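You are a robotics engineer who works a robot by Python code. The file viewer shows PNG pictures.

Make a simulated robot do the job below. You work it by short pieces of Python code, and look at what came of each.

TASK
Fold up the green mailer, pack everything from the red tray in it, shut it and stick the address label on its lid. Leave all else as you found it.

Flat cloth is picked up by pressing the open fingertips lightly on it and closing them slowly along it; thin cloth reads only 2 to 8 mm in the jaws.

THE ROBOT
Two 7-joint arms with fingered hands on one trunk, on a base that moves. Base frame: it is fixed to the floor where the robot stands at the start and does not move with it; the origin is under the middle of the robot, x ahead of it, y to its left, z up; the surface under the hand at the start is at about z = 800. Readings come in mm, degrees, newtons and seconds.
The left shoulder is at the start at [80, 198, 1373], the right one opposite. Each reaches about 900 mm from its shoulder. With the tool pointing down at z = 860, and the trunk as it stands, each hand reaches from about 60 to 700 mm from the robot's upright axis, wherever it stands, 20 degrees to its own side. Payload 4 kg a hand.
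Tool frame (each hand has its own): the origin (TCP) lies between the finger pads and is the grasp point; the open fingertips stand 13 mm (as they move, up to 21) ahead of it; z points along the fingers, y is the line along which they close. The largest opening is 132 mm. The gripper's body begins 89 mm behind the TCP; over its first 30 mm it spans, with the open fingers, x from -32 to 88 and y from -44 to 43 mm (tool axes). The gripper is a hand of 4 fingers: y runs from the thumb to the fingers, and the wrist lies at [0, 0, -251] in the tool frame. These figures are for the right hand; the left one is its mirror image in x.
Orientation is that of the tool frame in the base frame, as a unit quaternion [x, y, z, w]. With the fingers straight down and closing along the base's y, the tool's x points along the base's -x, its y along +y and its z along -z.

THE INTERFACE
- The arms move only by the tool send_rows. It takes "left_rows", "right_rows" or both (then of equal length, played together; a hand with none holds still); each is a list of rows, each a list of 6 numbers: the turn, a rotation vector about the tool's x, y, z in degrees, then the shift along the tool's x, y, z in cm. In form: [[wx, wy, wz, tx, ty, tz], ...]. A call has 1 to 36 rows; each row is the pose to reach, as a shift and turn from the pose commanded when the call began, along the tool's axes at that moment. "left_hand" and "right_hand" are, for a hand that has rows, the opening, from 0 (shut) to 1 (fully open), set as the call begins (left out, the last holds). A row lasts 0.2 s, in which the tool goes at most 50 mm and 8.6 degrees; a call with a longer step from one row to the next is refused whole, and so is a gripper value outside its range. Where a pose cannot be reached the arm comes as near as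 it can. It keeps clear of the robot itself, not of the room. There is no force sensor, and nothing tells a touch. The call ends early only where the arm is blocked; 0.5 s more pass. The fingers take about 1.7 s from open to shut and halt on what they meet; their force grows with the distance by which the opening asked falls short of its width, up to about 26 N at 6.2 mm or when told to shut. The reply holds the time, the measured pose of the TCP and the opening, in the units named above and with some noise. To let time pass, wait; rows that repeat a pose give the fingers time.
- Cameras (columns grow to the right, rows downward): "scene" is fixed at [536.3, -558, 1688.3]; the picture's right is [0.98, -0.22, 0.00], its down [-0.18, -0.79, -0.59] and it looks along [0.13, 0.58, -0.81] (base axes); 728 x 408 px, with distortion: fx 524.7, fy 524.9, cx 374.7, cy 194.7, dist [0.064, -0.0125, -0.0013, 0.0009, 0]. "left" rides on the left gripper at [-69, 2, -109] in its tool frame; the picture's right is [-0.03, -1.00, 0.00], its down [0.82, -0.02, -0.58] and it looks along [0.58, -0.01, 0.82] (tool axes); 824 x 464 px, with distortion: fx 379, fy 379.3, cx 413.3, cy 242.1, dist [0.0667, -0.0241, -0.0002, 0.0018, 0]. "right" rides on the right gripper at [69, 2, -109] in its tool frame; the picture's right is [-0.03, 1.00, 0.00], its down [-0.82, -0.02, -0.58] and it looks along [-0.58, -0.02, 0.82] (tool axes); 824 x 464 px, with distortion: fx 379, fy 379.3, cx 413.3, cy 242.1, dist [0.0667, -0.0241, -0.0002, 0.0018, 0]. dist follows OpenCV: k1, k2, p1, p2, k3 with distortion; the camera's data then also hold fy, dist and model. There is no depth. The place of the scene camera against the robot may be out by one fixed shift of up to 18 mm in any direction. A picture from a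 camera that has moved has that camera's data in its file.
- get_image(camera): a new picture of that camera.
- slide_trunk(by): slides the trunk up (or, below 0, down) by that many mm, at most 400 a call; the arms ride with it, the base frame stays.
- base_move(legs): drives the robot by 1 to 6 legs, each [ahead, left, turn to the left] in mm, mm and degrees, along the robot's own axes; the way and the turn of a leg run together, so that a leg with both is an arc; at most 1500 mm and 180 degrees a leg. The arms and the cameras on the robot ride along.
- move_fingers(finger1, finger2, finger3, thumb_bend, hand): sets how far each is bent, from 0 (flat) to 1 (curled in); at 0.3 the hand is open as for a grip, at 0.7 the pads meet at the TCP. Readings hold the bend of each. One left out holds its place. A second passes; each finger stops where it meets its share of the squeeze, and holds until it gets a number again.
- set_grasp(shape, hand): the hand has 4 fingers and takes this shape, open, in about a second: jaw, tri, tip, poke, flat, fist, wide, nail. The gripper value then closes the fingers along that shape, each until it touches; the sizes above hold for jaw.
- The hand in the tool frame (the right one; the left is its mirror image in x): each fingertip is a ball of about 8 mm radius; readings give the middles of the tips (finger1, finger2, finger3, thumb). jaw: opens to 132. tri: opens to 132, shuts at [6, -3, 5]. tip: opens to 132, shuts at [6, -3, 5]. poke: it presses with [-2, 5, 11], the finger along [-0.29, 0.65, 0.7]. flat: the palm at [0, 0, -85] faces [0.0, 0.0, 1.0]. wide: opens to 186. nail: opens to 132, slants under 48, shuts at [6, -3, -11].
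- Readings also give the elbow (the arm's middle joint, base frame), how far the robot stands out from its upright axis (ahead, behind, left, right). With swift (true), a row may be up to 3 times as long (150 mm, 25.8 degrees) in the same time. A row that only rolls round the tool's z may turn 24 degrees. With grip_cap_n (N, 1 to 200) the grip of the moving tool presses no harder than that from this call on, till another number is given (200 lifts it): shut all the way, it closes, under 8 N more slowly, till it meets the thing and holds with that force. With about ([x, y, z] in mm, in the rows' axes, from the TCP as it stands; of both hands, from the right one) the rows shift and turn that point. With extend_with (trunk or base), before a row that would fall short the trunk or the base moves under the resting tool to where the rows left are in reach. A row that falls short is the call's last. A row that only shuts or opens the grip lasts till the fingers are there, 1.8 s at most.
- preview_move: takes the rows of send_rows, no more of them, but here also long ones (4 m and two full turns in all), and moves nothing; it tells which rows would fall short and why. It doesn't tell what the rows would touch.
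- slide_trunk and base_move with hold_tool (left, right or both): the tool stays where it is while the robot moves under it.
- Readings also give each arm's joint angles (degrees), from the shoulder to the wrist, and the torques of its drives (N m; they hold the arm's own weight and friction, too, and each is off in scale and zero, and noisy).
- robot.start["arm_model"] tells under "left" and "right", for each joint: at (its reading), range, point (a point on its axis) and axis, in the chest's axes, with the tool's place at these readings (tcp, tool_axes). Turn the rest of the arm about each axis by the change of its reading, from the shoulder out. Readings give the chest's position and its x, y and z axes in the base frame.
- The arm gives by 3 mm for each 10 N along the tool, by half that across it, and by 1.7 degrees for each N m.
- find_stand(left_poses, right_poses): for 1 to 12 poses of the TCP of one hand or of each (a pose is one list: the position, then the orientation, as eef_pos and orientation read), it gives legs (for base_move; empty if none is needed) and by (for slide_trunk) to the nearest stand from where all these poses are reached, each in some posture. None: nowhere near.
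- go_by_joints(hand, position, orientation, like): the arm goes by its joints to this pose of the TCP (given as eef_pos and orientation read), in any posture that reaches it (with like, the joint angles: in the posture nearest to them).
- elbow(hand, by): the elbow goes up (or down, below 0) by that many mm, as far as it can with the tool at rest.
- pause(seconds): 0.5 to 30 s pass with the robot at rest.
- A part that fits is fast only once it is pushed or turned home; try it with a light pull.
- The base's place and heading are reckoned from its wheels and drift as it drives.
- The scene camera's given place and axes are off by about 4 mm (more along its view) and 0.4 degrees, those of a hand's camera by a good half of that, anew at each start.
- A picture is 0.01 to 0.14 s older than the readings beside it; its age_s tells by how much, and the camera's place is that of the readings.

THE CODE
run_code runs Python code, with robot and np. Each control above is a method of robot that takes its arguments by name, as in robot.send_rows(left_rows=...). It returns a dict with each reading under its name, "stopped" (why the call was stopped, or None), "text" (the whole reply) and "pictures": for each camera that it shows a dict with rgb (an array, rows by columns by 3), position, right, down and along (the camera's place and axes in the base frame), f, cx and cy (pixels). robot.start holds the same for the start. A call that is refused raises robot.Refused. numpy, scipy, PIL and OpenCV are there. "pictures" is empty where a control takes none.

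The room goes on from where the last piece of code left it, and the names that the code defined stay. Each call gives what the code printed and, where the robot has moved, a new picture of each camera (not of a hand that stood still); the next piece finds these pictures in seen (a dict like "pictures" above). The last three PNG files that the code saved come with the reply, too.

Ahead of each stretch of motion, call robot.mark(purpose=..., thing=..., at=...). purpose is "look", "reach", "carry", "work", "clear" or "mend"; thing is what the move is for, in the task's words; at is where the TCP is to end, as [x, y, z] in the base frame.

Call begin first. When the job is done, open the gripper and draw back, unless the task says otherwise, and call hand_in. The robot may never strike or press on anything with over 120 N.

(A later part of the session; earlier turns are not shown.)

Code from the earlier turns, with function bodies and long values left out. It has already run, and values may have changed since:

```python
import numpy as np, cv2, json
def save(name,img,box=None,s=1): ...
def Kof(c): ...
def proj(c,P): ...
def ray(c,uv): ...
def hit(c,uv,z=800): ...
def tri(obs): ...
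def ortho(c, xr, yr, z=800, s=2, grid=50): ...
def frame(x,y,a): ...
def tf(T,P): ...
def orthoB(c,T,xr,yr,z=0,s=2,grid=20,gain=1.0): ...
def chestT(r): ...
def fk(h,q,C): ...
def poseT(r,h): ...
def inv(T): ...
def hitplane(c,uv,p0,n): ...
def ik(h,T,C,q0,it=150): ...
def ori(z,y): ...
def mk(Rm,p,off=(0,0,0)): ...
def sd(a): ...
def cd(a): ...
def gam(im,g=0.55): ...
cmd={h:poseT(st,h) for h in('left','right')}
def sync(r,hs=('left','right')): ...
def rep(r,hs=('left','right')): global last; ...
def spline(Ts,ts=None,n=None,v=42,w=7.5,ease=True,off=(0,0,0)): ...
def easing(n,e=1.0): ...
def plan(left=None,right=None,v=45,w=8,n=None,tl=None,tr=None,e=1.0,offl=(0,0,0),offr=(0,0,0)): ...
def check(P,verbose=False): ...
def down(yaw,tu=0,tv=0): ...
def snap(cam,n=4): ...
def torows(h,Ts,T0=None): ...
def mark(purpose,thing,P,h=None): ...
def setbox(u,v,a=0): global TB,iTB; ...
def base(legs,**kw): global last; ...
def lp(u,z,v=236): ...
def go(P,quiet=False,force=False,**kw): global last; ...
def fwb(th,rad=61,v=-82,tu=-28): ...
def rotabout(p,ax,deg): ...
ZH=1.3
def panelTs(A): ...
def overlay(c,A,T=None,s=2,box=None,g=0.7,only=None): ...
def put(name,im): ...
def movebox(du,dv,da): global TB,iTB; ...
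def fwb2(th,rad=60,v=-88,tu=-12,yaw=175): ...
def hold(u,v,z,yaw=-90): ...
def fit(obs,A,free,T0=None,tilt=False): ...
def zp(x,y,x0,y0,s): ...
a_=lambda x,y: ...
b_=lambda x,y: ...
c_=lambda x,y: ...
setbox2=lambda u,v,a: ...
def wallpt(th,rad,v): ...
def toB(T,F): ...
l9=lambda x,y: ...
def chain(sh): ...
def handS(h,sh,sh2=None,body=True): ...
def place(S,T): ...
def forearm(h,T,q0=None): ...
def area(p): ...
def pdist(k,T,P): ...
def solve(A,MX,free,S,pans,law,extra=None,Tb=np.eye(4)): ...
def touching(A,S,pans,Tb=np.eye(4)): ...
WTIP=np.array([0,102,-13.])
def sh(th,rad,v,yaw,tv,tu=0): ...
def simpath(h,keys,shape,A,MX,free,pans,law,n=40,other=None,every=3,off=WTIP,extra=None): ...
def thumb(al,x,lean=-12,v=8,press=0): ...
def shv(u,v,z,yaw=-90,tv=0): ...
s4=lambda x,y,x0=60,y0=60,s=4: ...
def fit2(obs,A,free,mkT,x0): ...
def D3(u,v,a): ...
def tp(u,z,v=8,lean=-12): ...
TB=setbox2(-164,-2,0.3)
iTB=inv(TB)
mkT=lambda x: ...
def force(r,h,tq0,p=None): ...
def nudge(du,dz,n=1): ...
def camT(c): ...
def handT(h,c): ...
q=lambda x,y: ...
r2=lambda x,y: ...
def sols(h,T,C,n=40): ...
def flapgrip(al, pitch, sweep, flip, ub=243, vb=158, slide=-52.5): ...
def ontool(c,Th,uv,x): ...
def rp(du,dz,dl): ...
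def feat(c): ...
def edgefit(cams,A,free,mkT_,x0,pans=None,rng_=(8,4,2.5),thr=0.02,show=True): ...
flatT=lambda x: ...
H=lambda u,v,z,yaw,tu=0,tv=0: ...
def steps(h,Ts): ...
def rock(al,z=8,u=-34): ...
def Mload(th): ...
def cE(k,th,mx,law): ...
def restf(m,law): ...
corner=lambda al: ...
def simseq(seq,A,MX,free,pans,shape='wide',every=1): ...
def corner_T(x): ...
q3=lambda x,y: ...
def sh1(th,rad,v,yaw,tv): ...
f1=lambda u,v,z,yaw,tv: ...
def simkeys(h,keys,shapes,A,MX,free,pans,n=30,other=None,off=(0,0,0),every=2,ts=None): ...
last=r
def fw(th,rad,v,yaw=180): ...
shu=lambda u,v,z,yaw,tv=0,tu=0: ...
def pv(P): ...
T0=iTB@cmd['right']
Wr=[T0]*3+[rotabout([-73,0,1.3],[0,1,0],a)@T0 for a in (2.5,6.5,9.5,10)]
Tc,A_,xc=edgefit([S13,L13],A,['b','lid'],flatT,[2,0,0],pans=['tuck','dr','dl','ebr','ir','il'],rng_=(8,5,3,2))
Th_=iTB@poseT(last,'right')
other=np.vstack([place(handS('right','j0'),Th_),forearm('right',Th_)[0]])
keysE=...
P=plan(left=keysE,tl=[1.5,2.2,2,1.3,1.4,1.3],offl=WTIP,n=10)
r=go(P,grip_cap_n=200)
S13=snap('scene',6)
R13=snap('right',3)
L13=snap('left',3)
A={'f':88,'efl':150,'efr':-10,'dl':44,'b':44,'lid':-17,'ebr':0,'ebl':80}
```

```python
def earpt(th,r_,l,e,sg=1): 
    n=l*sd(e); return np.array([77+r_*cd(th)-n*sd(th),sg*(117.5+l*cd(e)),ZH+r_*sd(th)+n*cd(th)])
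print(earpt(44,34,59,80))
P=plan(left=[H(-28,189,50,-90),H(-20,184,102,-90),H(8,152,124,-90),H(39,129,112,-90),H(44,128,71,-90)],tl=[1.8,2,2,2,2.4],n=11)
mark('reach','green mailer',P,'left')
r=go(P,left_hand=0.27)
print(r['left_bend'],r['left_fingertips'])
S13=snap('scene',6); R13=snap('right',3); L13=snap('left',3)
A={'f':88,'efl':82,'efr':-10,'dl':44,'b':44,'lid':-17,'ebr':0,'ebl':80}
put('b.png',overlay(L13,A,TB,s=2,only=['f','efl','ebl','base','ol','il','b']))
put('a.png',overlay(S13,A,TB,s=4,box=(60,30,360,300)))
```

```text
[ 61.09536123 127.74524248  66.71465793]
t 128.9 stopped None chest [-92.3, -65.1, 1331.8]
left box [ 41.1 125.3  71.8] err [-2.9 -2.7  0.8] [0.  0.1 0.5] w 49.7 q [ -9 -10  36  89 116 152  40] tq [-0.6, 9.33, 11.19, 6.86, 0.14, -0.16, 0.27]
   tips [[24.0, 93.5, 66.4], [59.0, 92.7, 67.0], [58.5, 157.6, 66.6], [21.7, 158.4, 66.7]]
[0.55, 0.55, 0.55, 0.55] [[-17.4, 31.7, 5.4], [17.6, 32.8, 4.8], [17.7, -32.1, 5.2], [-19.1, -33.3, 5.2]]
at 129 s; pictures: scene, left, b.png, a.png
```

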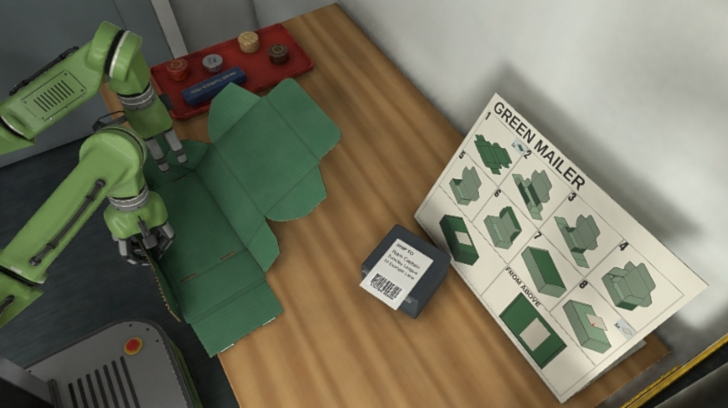

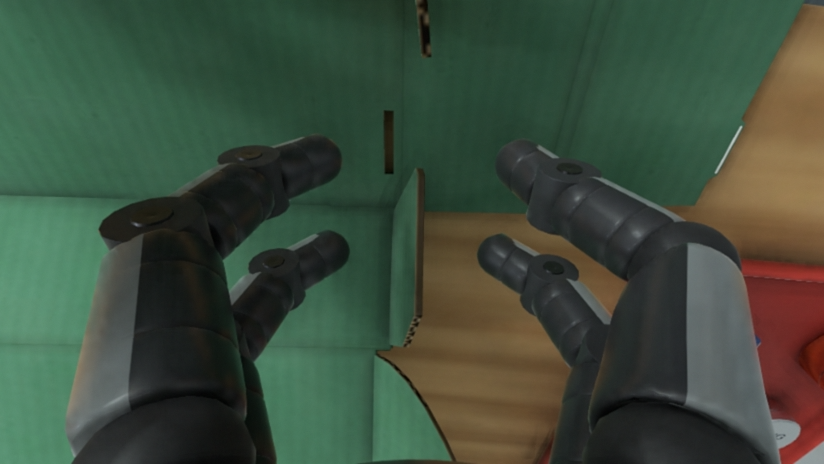

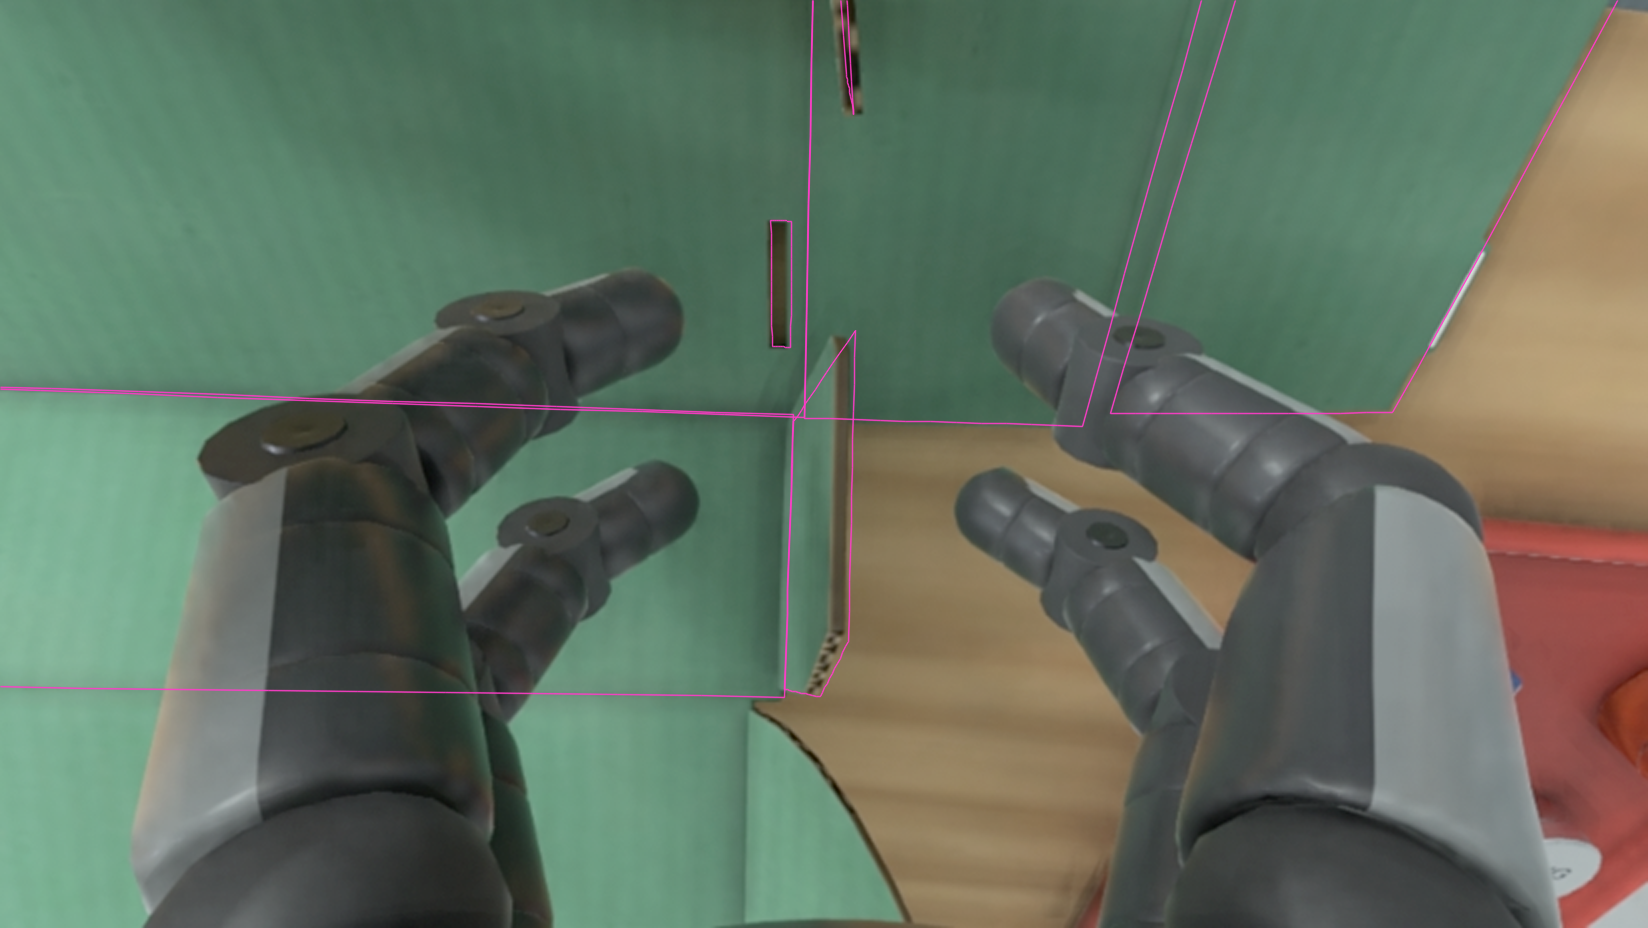

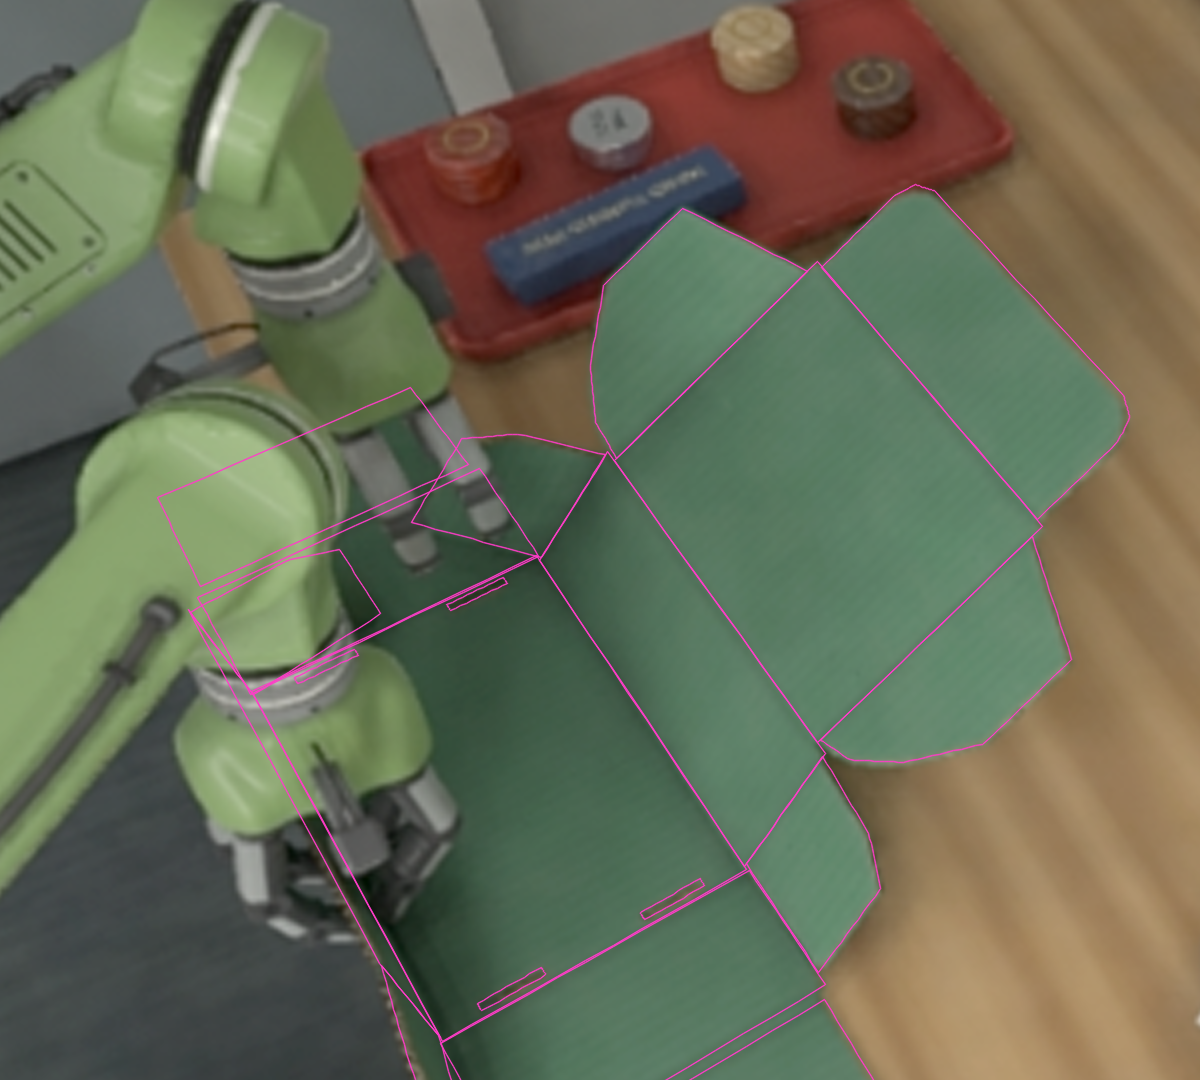

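```python
T0=iTB@cmd['left']; pB=np.array([58.8,125.2,66.8])
Ws=[]
for th,e in [(52,83),(61,85),(71,87),(81,89),(89.5,90)]:
    p=earpt(th,32.6,59.8,e); T=T0.copy(); T[:3,3]+=p-pB; Ws.append(T)
P=plan(left=Ws,n=7)
mark('work','green mailer',P,'left')
r=robot.move_fingers(finger2=0.78,finger3=0.78,hand='left'); last=r
print(r['left_bend'],r['left_fingertips'])
r=go(P)
print(r['left_bend'],r['left_fingertips'])
S13=snap('scene',6); R13=snap('right',3); L13=snap('left',3)
A={'f':88,'efl':82,'efr':-10,'dl':44,'b':88,'lid':-15,'ebr':0,'ebl':90}
put('b.png',overlay(L13,A,TB,s=2,only=['f','efl','ebl','base','ol','il','b']))
put('a.png',overlay(S13,A,TB,s=4,box=(60,30,360,380)))
```

```text
[0.55, 0.72, 0.72, 0.55] [[-18.2, 32.8, 5.2], [17.8, 7.0, -0.4], [18.1, -7.6, -0.5], [-19.1, -33.3, 5.2]]
t 131.7 stopped None chest [-93.2, -65.5, 1333.0]
left box [  0.6 119.2  40.1] err [-2.1 -1.1  1.5] [0.  0.  0.5] w 50.7 q [-12 -15  29  97 123 144  49] tq [-1.03, 7.17, 9.86, 6.54, 0.11, -0.37, 0.33]
   tips [[-17.3, 86.2, 34.9], [18.9, 113.3, 41.0], [18.6, 126.9, 40.6], [-18.8, 152.3, 34.9]]
[0.55, 0.72, 0.72, 0.55] [[-18.2, 32.8, 5.2], [18.3, 6.0, -0.9], [18.1, -7.6, -0.5], [-19.1, -33.3, 5.2]]
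at 132 s; pictures: scene, left, b.png, a.png
```

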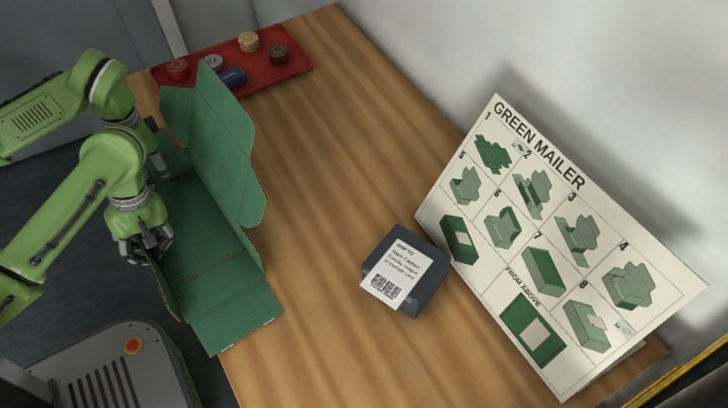

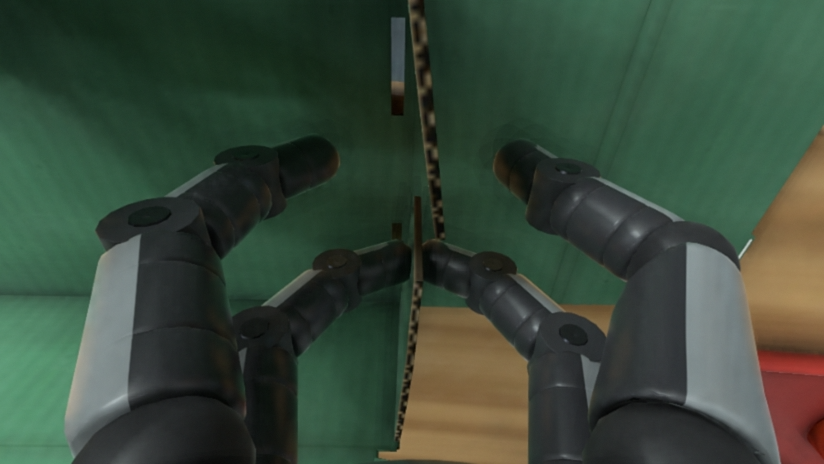

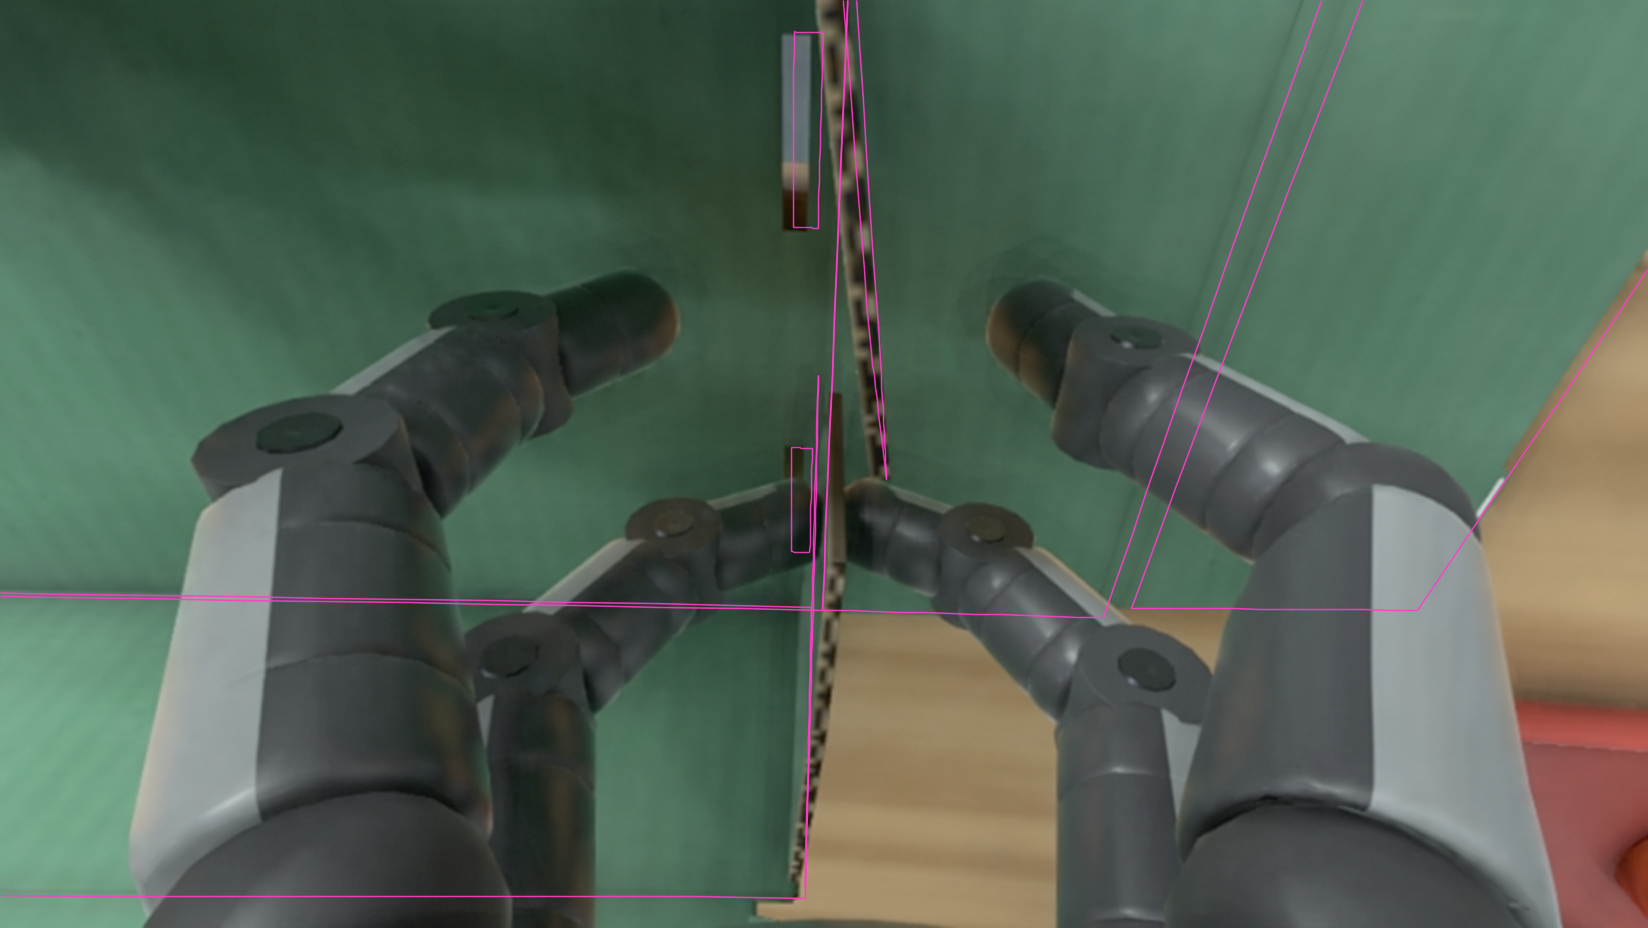

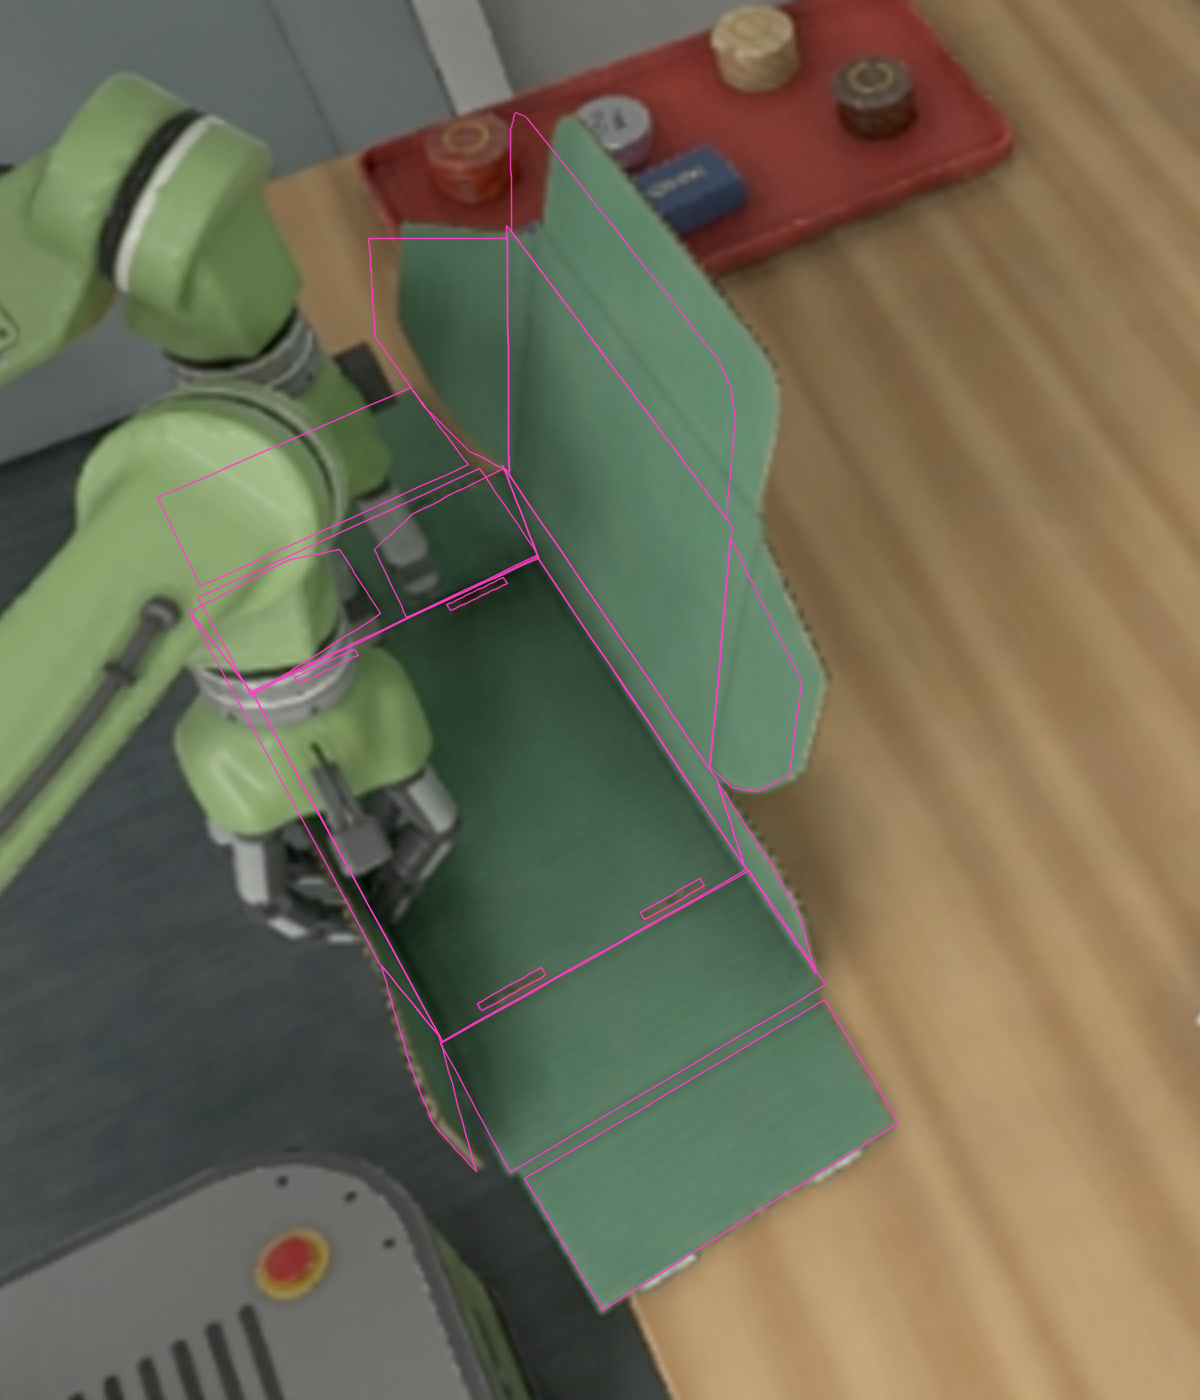

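```python
T0=iTB@cmd['left']; T1=T0.copy(); T1[:3,3]+=[-1,-2,-4.5]
P=plan(left=[T1],n=2)
mark('work','green mailer',P,'left')
r=robot.move_fingers(finger1=0.78,thumb_bend=0.78,hand='left'); last=r
print(r['left_bend'],r['left_fingertips'])
r=go(P)
print(r['left_bend'],r['left_fingertips'])
S13=snap('scene',6); R13=snap('right',3); L13=snap('left',3)
A={'f':89,'efl':90,'efr':-10,'dl':44,'b':89,'lid':-17,'ebr':0,'ebl':90}
Tc,A_,xc=edgefit([S13],A,['lid'],flatT,[0,0,0],pans=['tuck','dr','dl','ir'],rng_=(8,5,3,2))
put('b.png',overlay(L13,A_,TB,s=2,only=['f','efl','ebl','base','ol','il','b']))
put('a.png',overlay(S13,A_,TB,s=4,box=(60,30,360,380)))
```

```text
[0.67, 0.72, 0.72, 0.75] [[-17.8, 15.0, 1.6], [18.3, 6.0, -0.9], [18.1, -7.6, -0.5], [-18.7, 1.8, 0.8]]
t 133.8 stopped None chest [-93.3, -65.5, 1333.1]
left box [  1.1 116.9  39.1] err [-0.5 -1.4  5. ] [-0.1 -0.1  0.5] w 0.0 q [-12 -14  28  97 124 144  50] tq [-1.07, 5.99, 8.08, 4.49, 0.1, -0.17, 0.31]
   tips [[-16.6, 99.3, 36.9], [19.5, 111.0, 40.0], [19.2, 124.6, 39.6], [-17.1, 112.8, 40.1]]
[0.66, 0.72, 0.72, 0.77] [[-17.9, 17.4, 2.2], [18.3, 6.0, -0.9], [18.1, -7.6, -0.5], [-18.3, 3.9, -1.0]]
pose [ 2.  -0.3 -1.3] {'lid': -18.3} n 113 med 0.43
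at 134 s; pictures: scene, left, b.png, a.png
```

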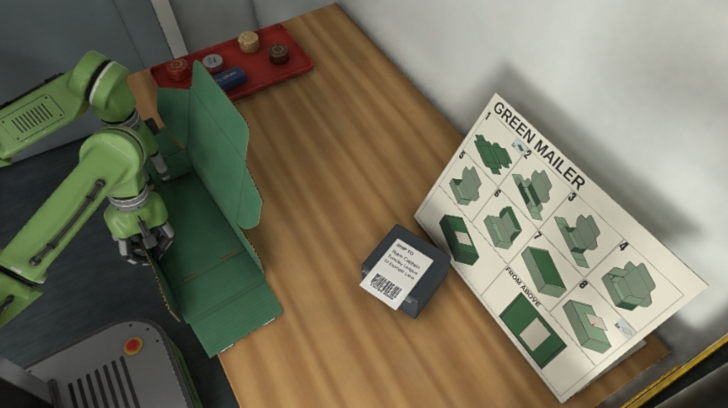

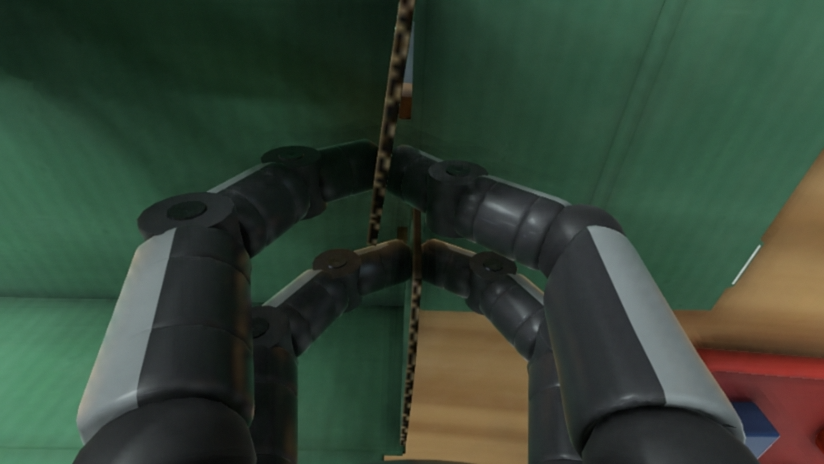

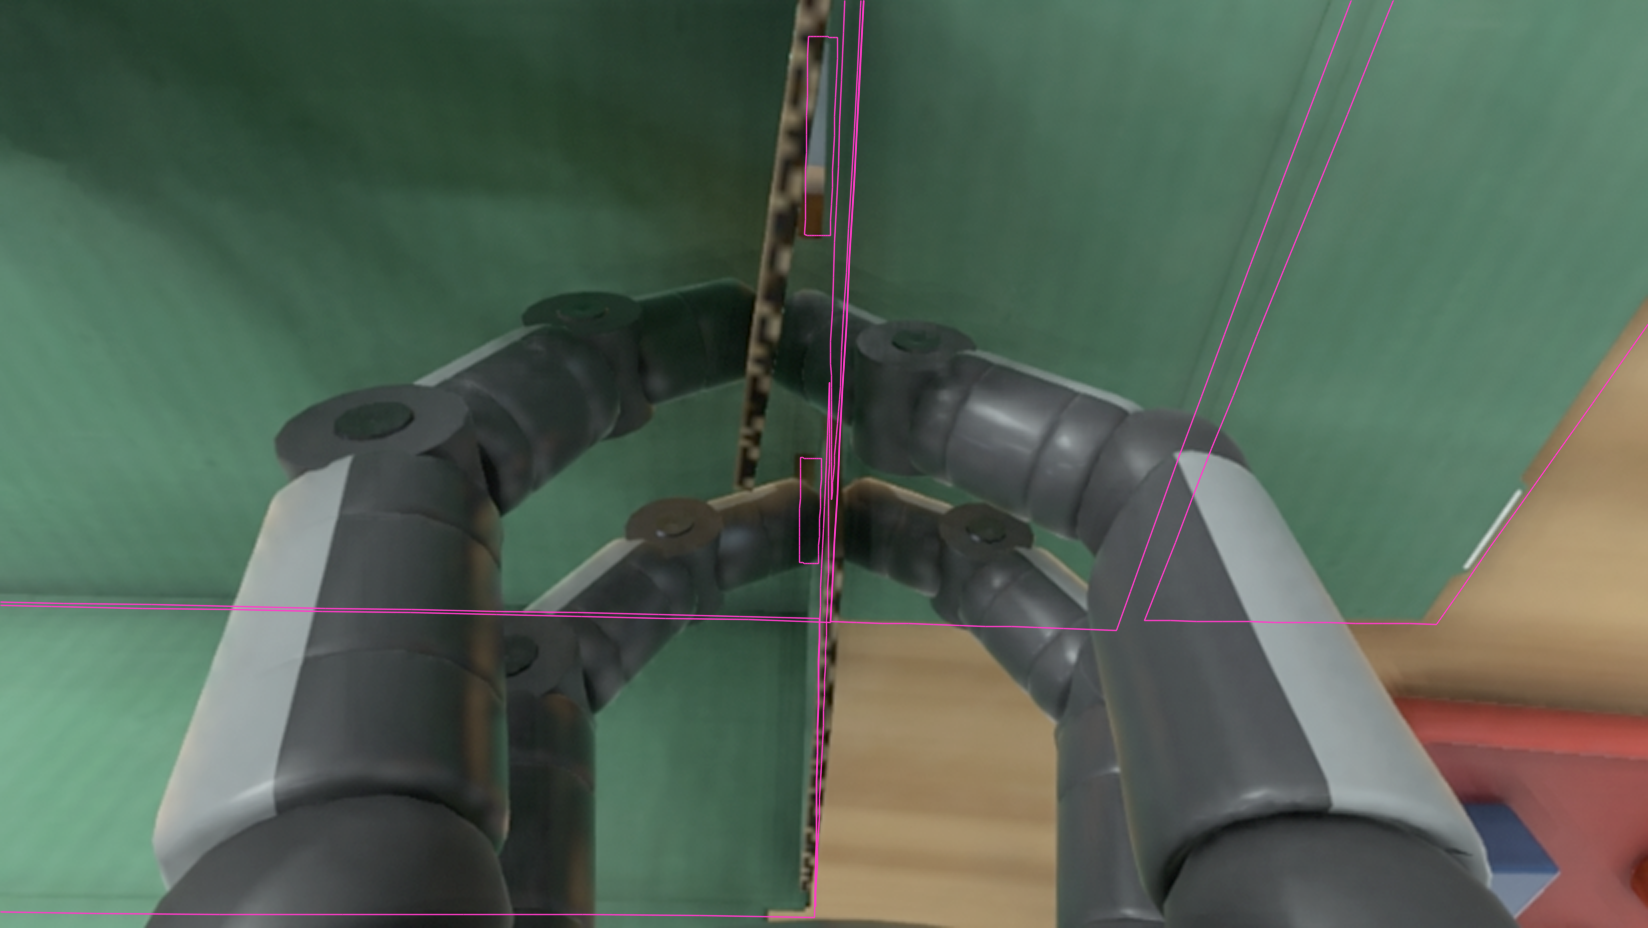

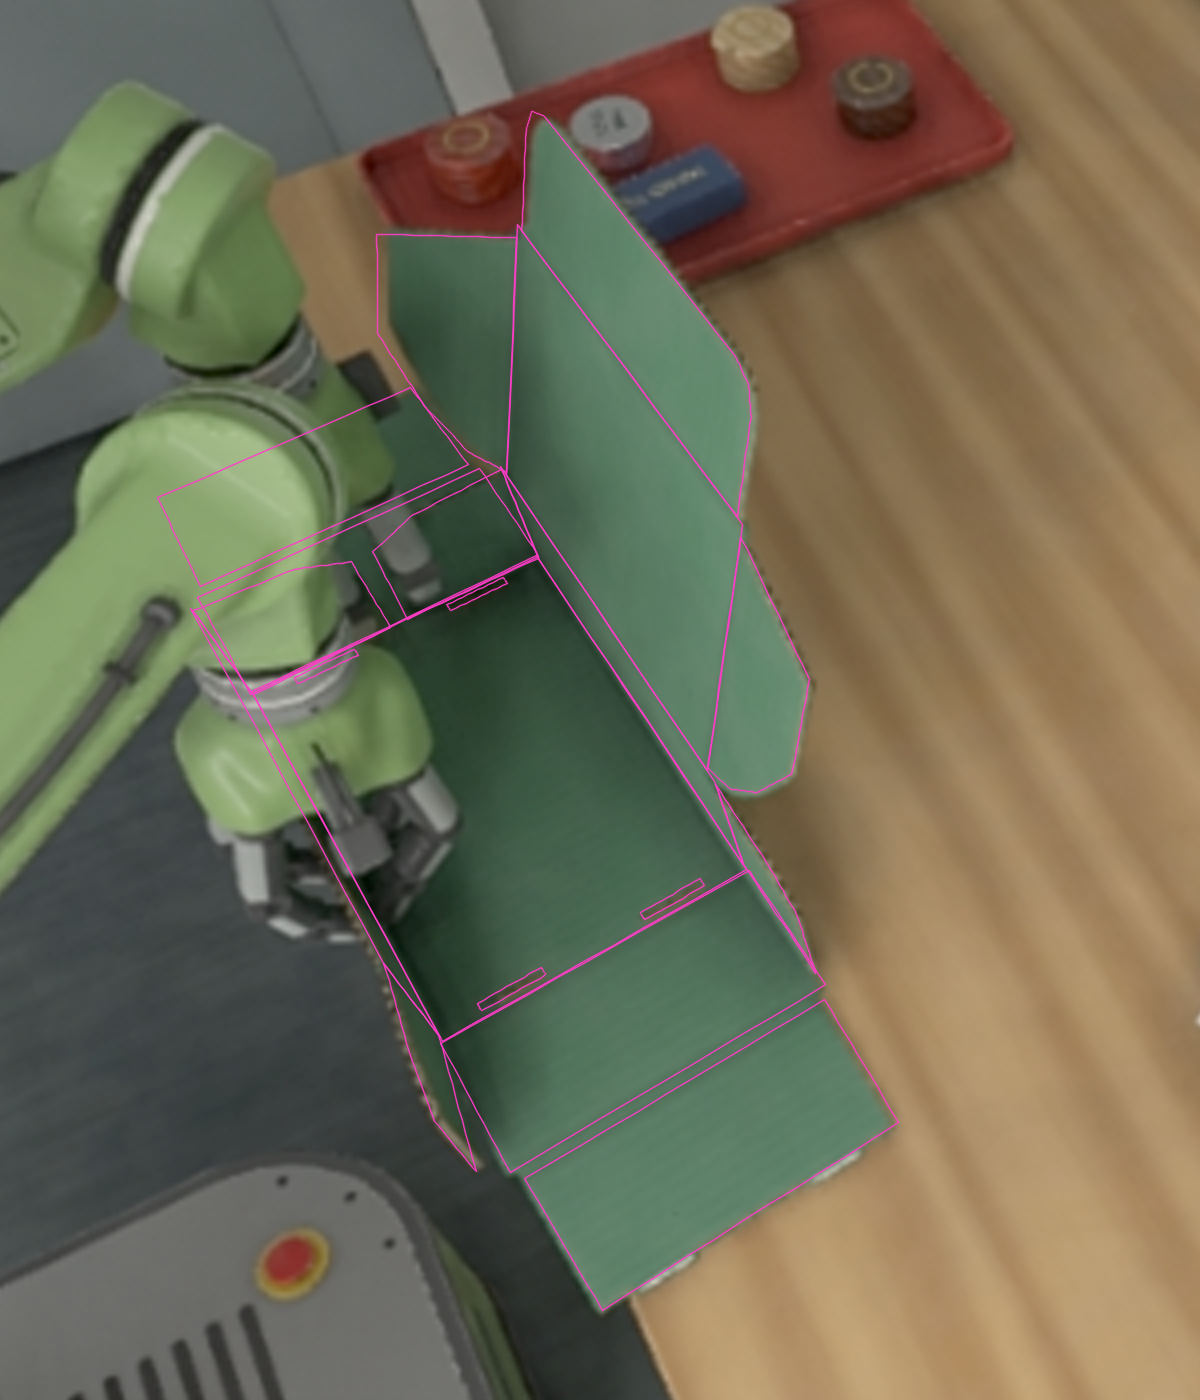

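```python
T0=iTB@cmd['left']; T1=T0.copy(); T1[:3,3]+=[0,0,2]
P={'left':[TB@T1]*2}
mark('work','green mailer',P,'left')
r=go(P,left_hand=0.0)
print(r['left_bend'],r['left_fingertips'],r['left_shape'])
S13=snap('scene',6); R13=snap('right',3); L13=snap('left',3)
A={'f':89,'efl':90,'efr':-10,'dl':44,'b':89,'lid':-18,'ebr':0,'ebl':90}
put('b.png',overlay(L13,A,TB,s=2,only=['f','efl','ebl','base','ol','il','b']))
```

```text
t 134.6 stopped None chest [-92.7, -65.2, 1333.0]
left box [  1.2 116.6  38.6] err [-0.5 -1.7  2.5] [0.  0.  0.5] w 8.7 q [-12 -15  28  97 123 144  50] tq [-1.11, 6.2, 8.98, 6.15, 0.18, 0.01, 0.31]
   tips [[-16.5, 103.8, 36.5], [19.1, 111.6, 36.8], [19.1, 124.4, 37.6], [-16.4, 116.8, 37.8]]
[0.68, 0.72, 0.72, 0.75] [[-17.8, 12.7, 2.1], [17.9, 5.2, 1.8], [18.0, -7.6, 1.0], [-17.6, -0.3, 0.8]] wide
at 135 s; pictures: scene, left, b.png
```

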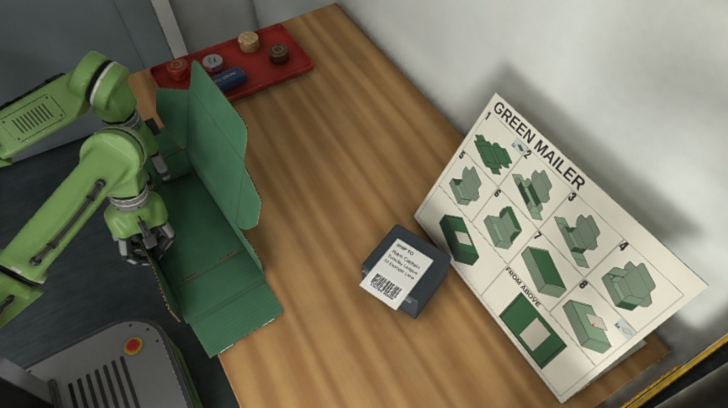

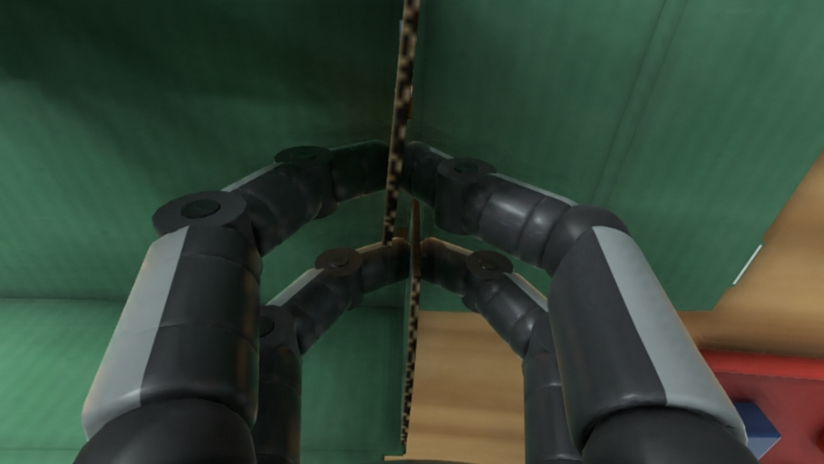

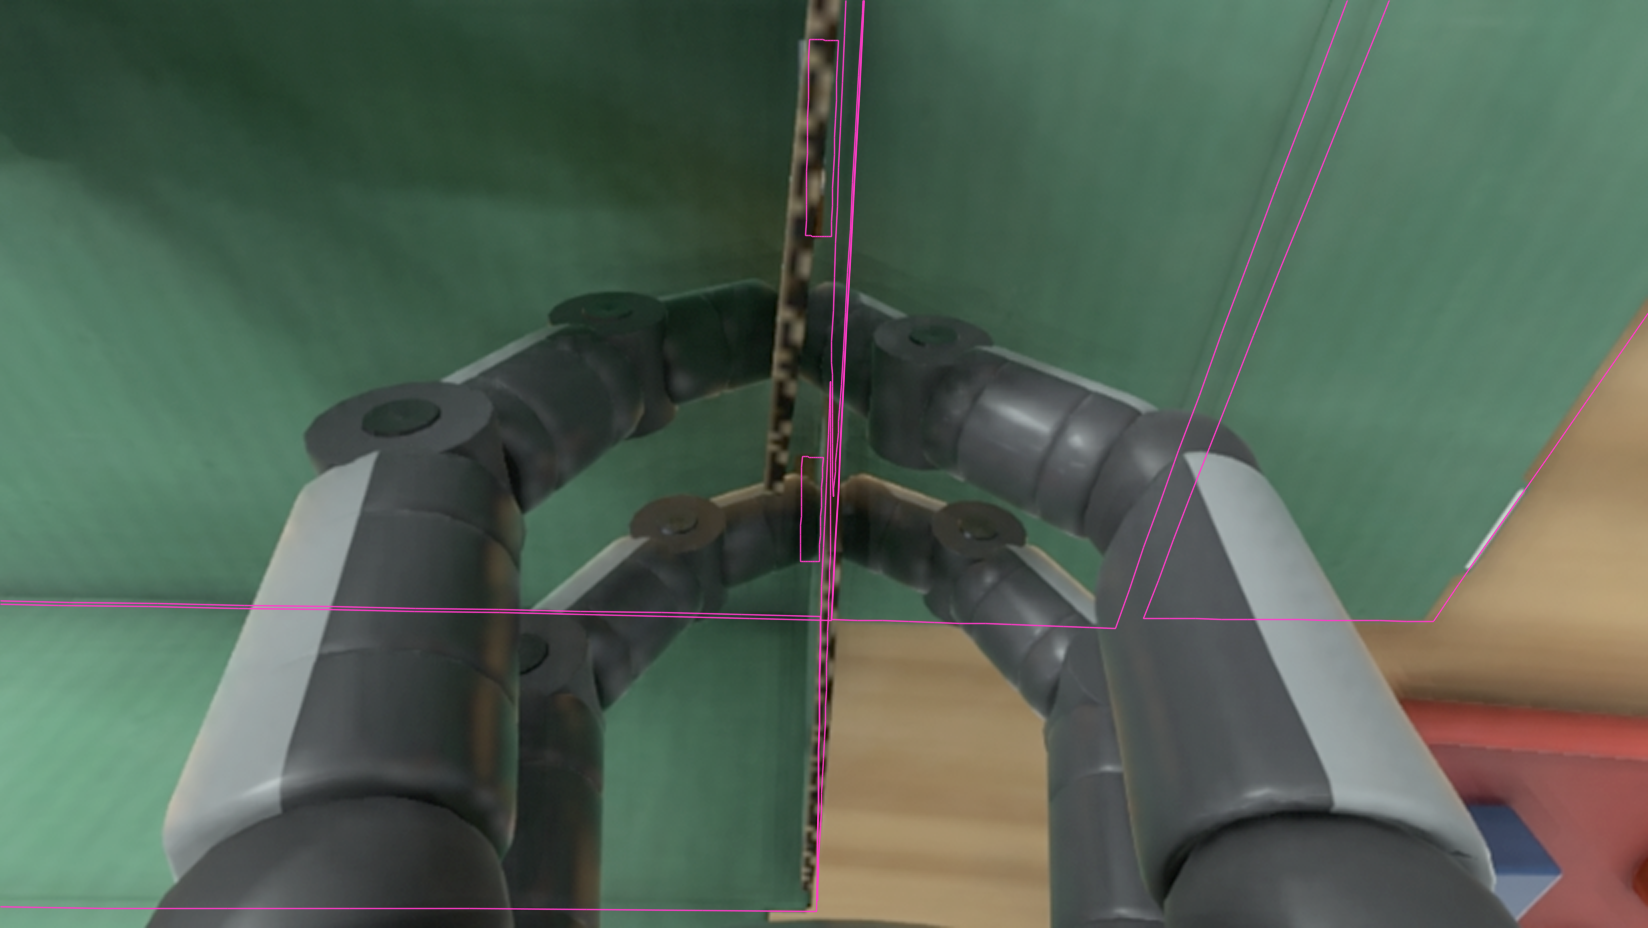

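```python
Dm=rotabout([1,117,0],[0,0,1],-3.6)
TL0=iTB@cmd['left']; TR0=iTB@cmd['right']
Wl=[];Wr=[]
for s,dz in [(0.25,0),(0.7,0),(1,0),(1,-3)]:
    D=rotabout([1,117,0],[0,0,1],-3.6*s); T=D@TL0; T[2,3]+=dz; Wl.append(T); Wr.append(D@TR0)
P={'left':[TB@T for T in Wl],'right':[TB@T for T in Wr]}
mark('carry','green mailer',P,'right')
r=go(P,quiet=True)
TB=TB@Dm; iTB=inv(TB); movebox(0,0,0)
P=plan(right=[H(-70,-38,70,180,5),H(-55,-95,92,180,0),H(-32,-195,86,180),H(-6,-226,62,180),H(0,-208,55,180),H(0,-179,55,180)],tr=[1.6,1.8,2.4,1.6,1,1.4],n=11)
mark('reach','green mailer',P,'right')
r=robot.set_grasp(shape='wide',hand='right'); last=r
S13=snap('scene',4)
A={'f':89,'efl':92,'efr':-10,'dl':44,'b':89,'lid':-18,'ebr':0,'ebl':90}
Tc,A_,xc=edgefit([S13],A,['lid'],flatT,[0,0,0],pans=['tuck','dr','ir'],rng_=(8,5,3,2))
assert np.abs(xc).max()<5
r=go(P); rep(r,('left',))
S13=snap('scene',6); R13=snap('right',3); L13=snap('left',3)
put('b.png',overlay(R13,A_,TB,s=2,only=['f','efr','ebr','base','or','ir','b']))
put('a.png',overlay(S13,A_,TB,s=4,box=(60,30,360,408)))
```

```text
box in table frame [-166.9    6.9] 0.3
pose [-2.4 -0.1  0. ] {'lid': -17.3} n 96 med 0.41
t 139.7 stopped None chest [-94.2, -66.2, 1332.2]
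right box [  -1.5 -180.6   53.9] err [-1.5 -1.6 -1.1] [-0.1 -0.1 -0. ] w 185.5 q [ -5 -33  60  78 131 133 -44] tq [0.45, 5.26, 11.22, 5.73, 0.0, 0.01, -0.02]
   tips [[-104.4, -198.4, 65.7], [-103.5, -162.6, 66.7], [99.8, -162.2, 66.6], [100.4, -199.6, 68.7]]
t 139.7 stopped None chest [-94.2, -66.2, 1332.2]
left box [  1.4 115.7  37.2] err [-0.3 -2.6  4.1] [ 0.2 -0.3  0.4] w 9.0 q [-12 -15  28  97 124 143  47] tq [-1.03, 5.66, 8.57, 4.83, 0.05, -0.17, 0.26]
   tips [[-16.8, 102.3, 34.5], [20.2, 109.5, 37.4], [19.3, 123.5, 36.3], [-16.1, 113.8, 36.5]]
at 140 s; pictures: scene, right, left, b.png, a.png
```

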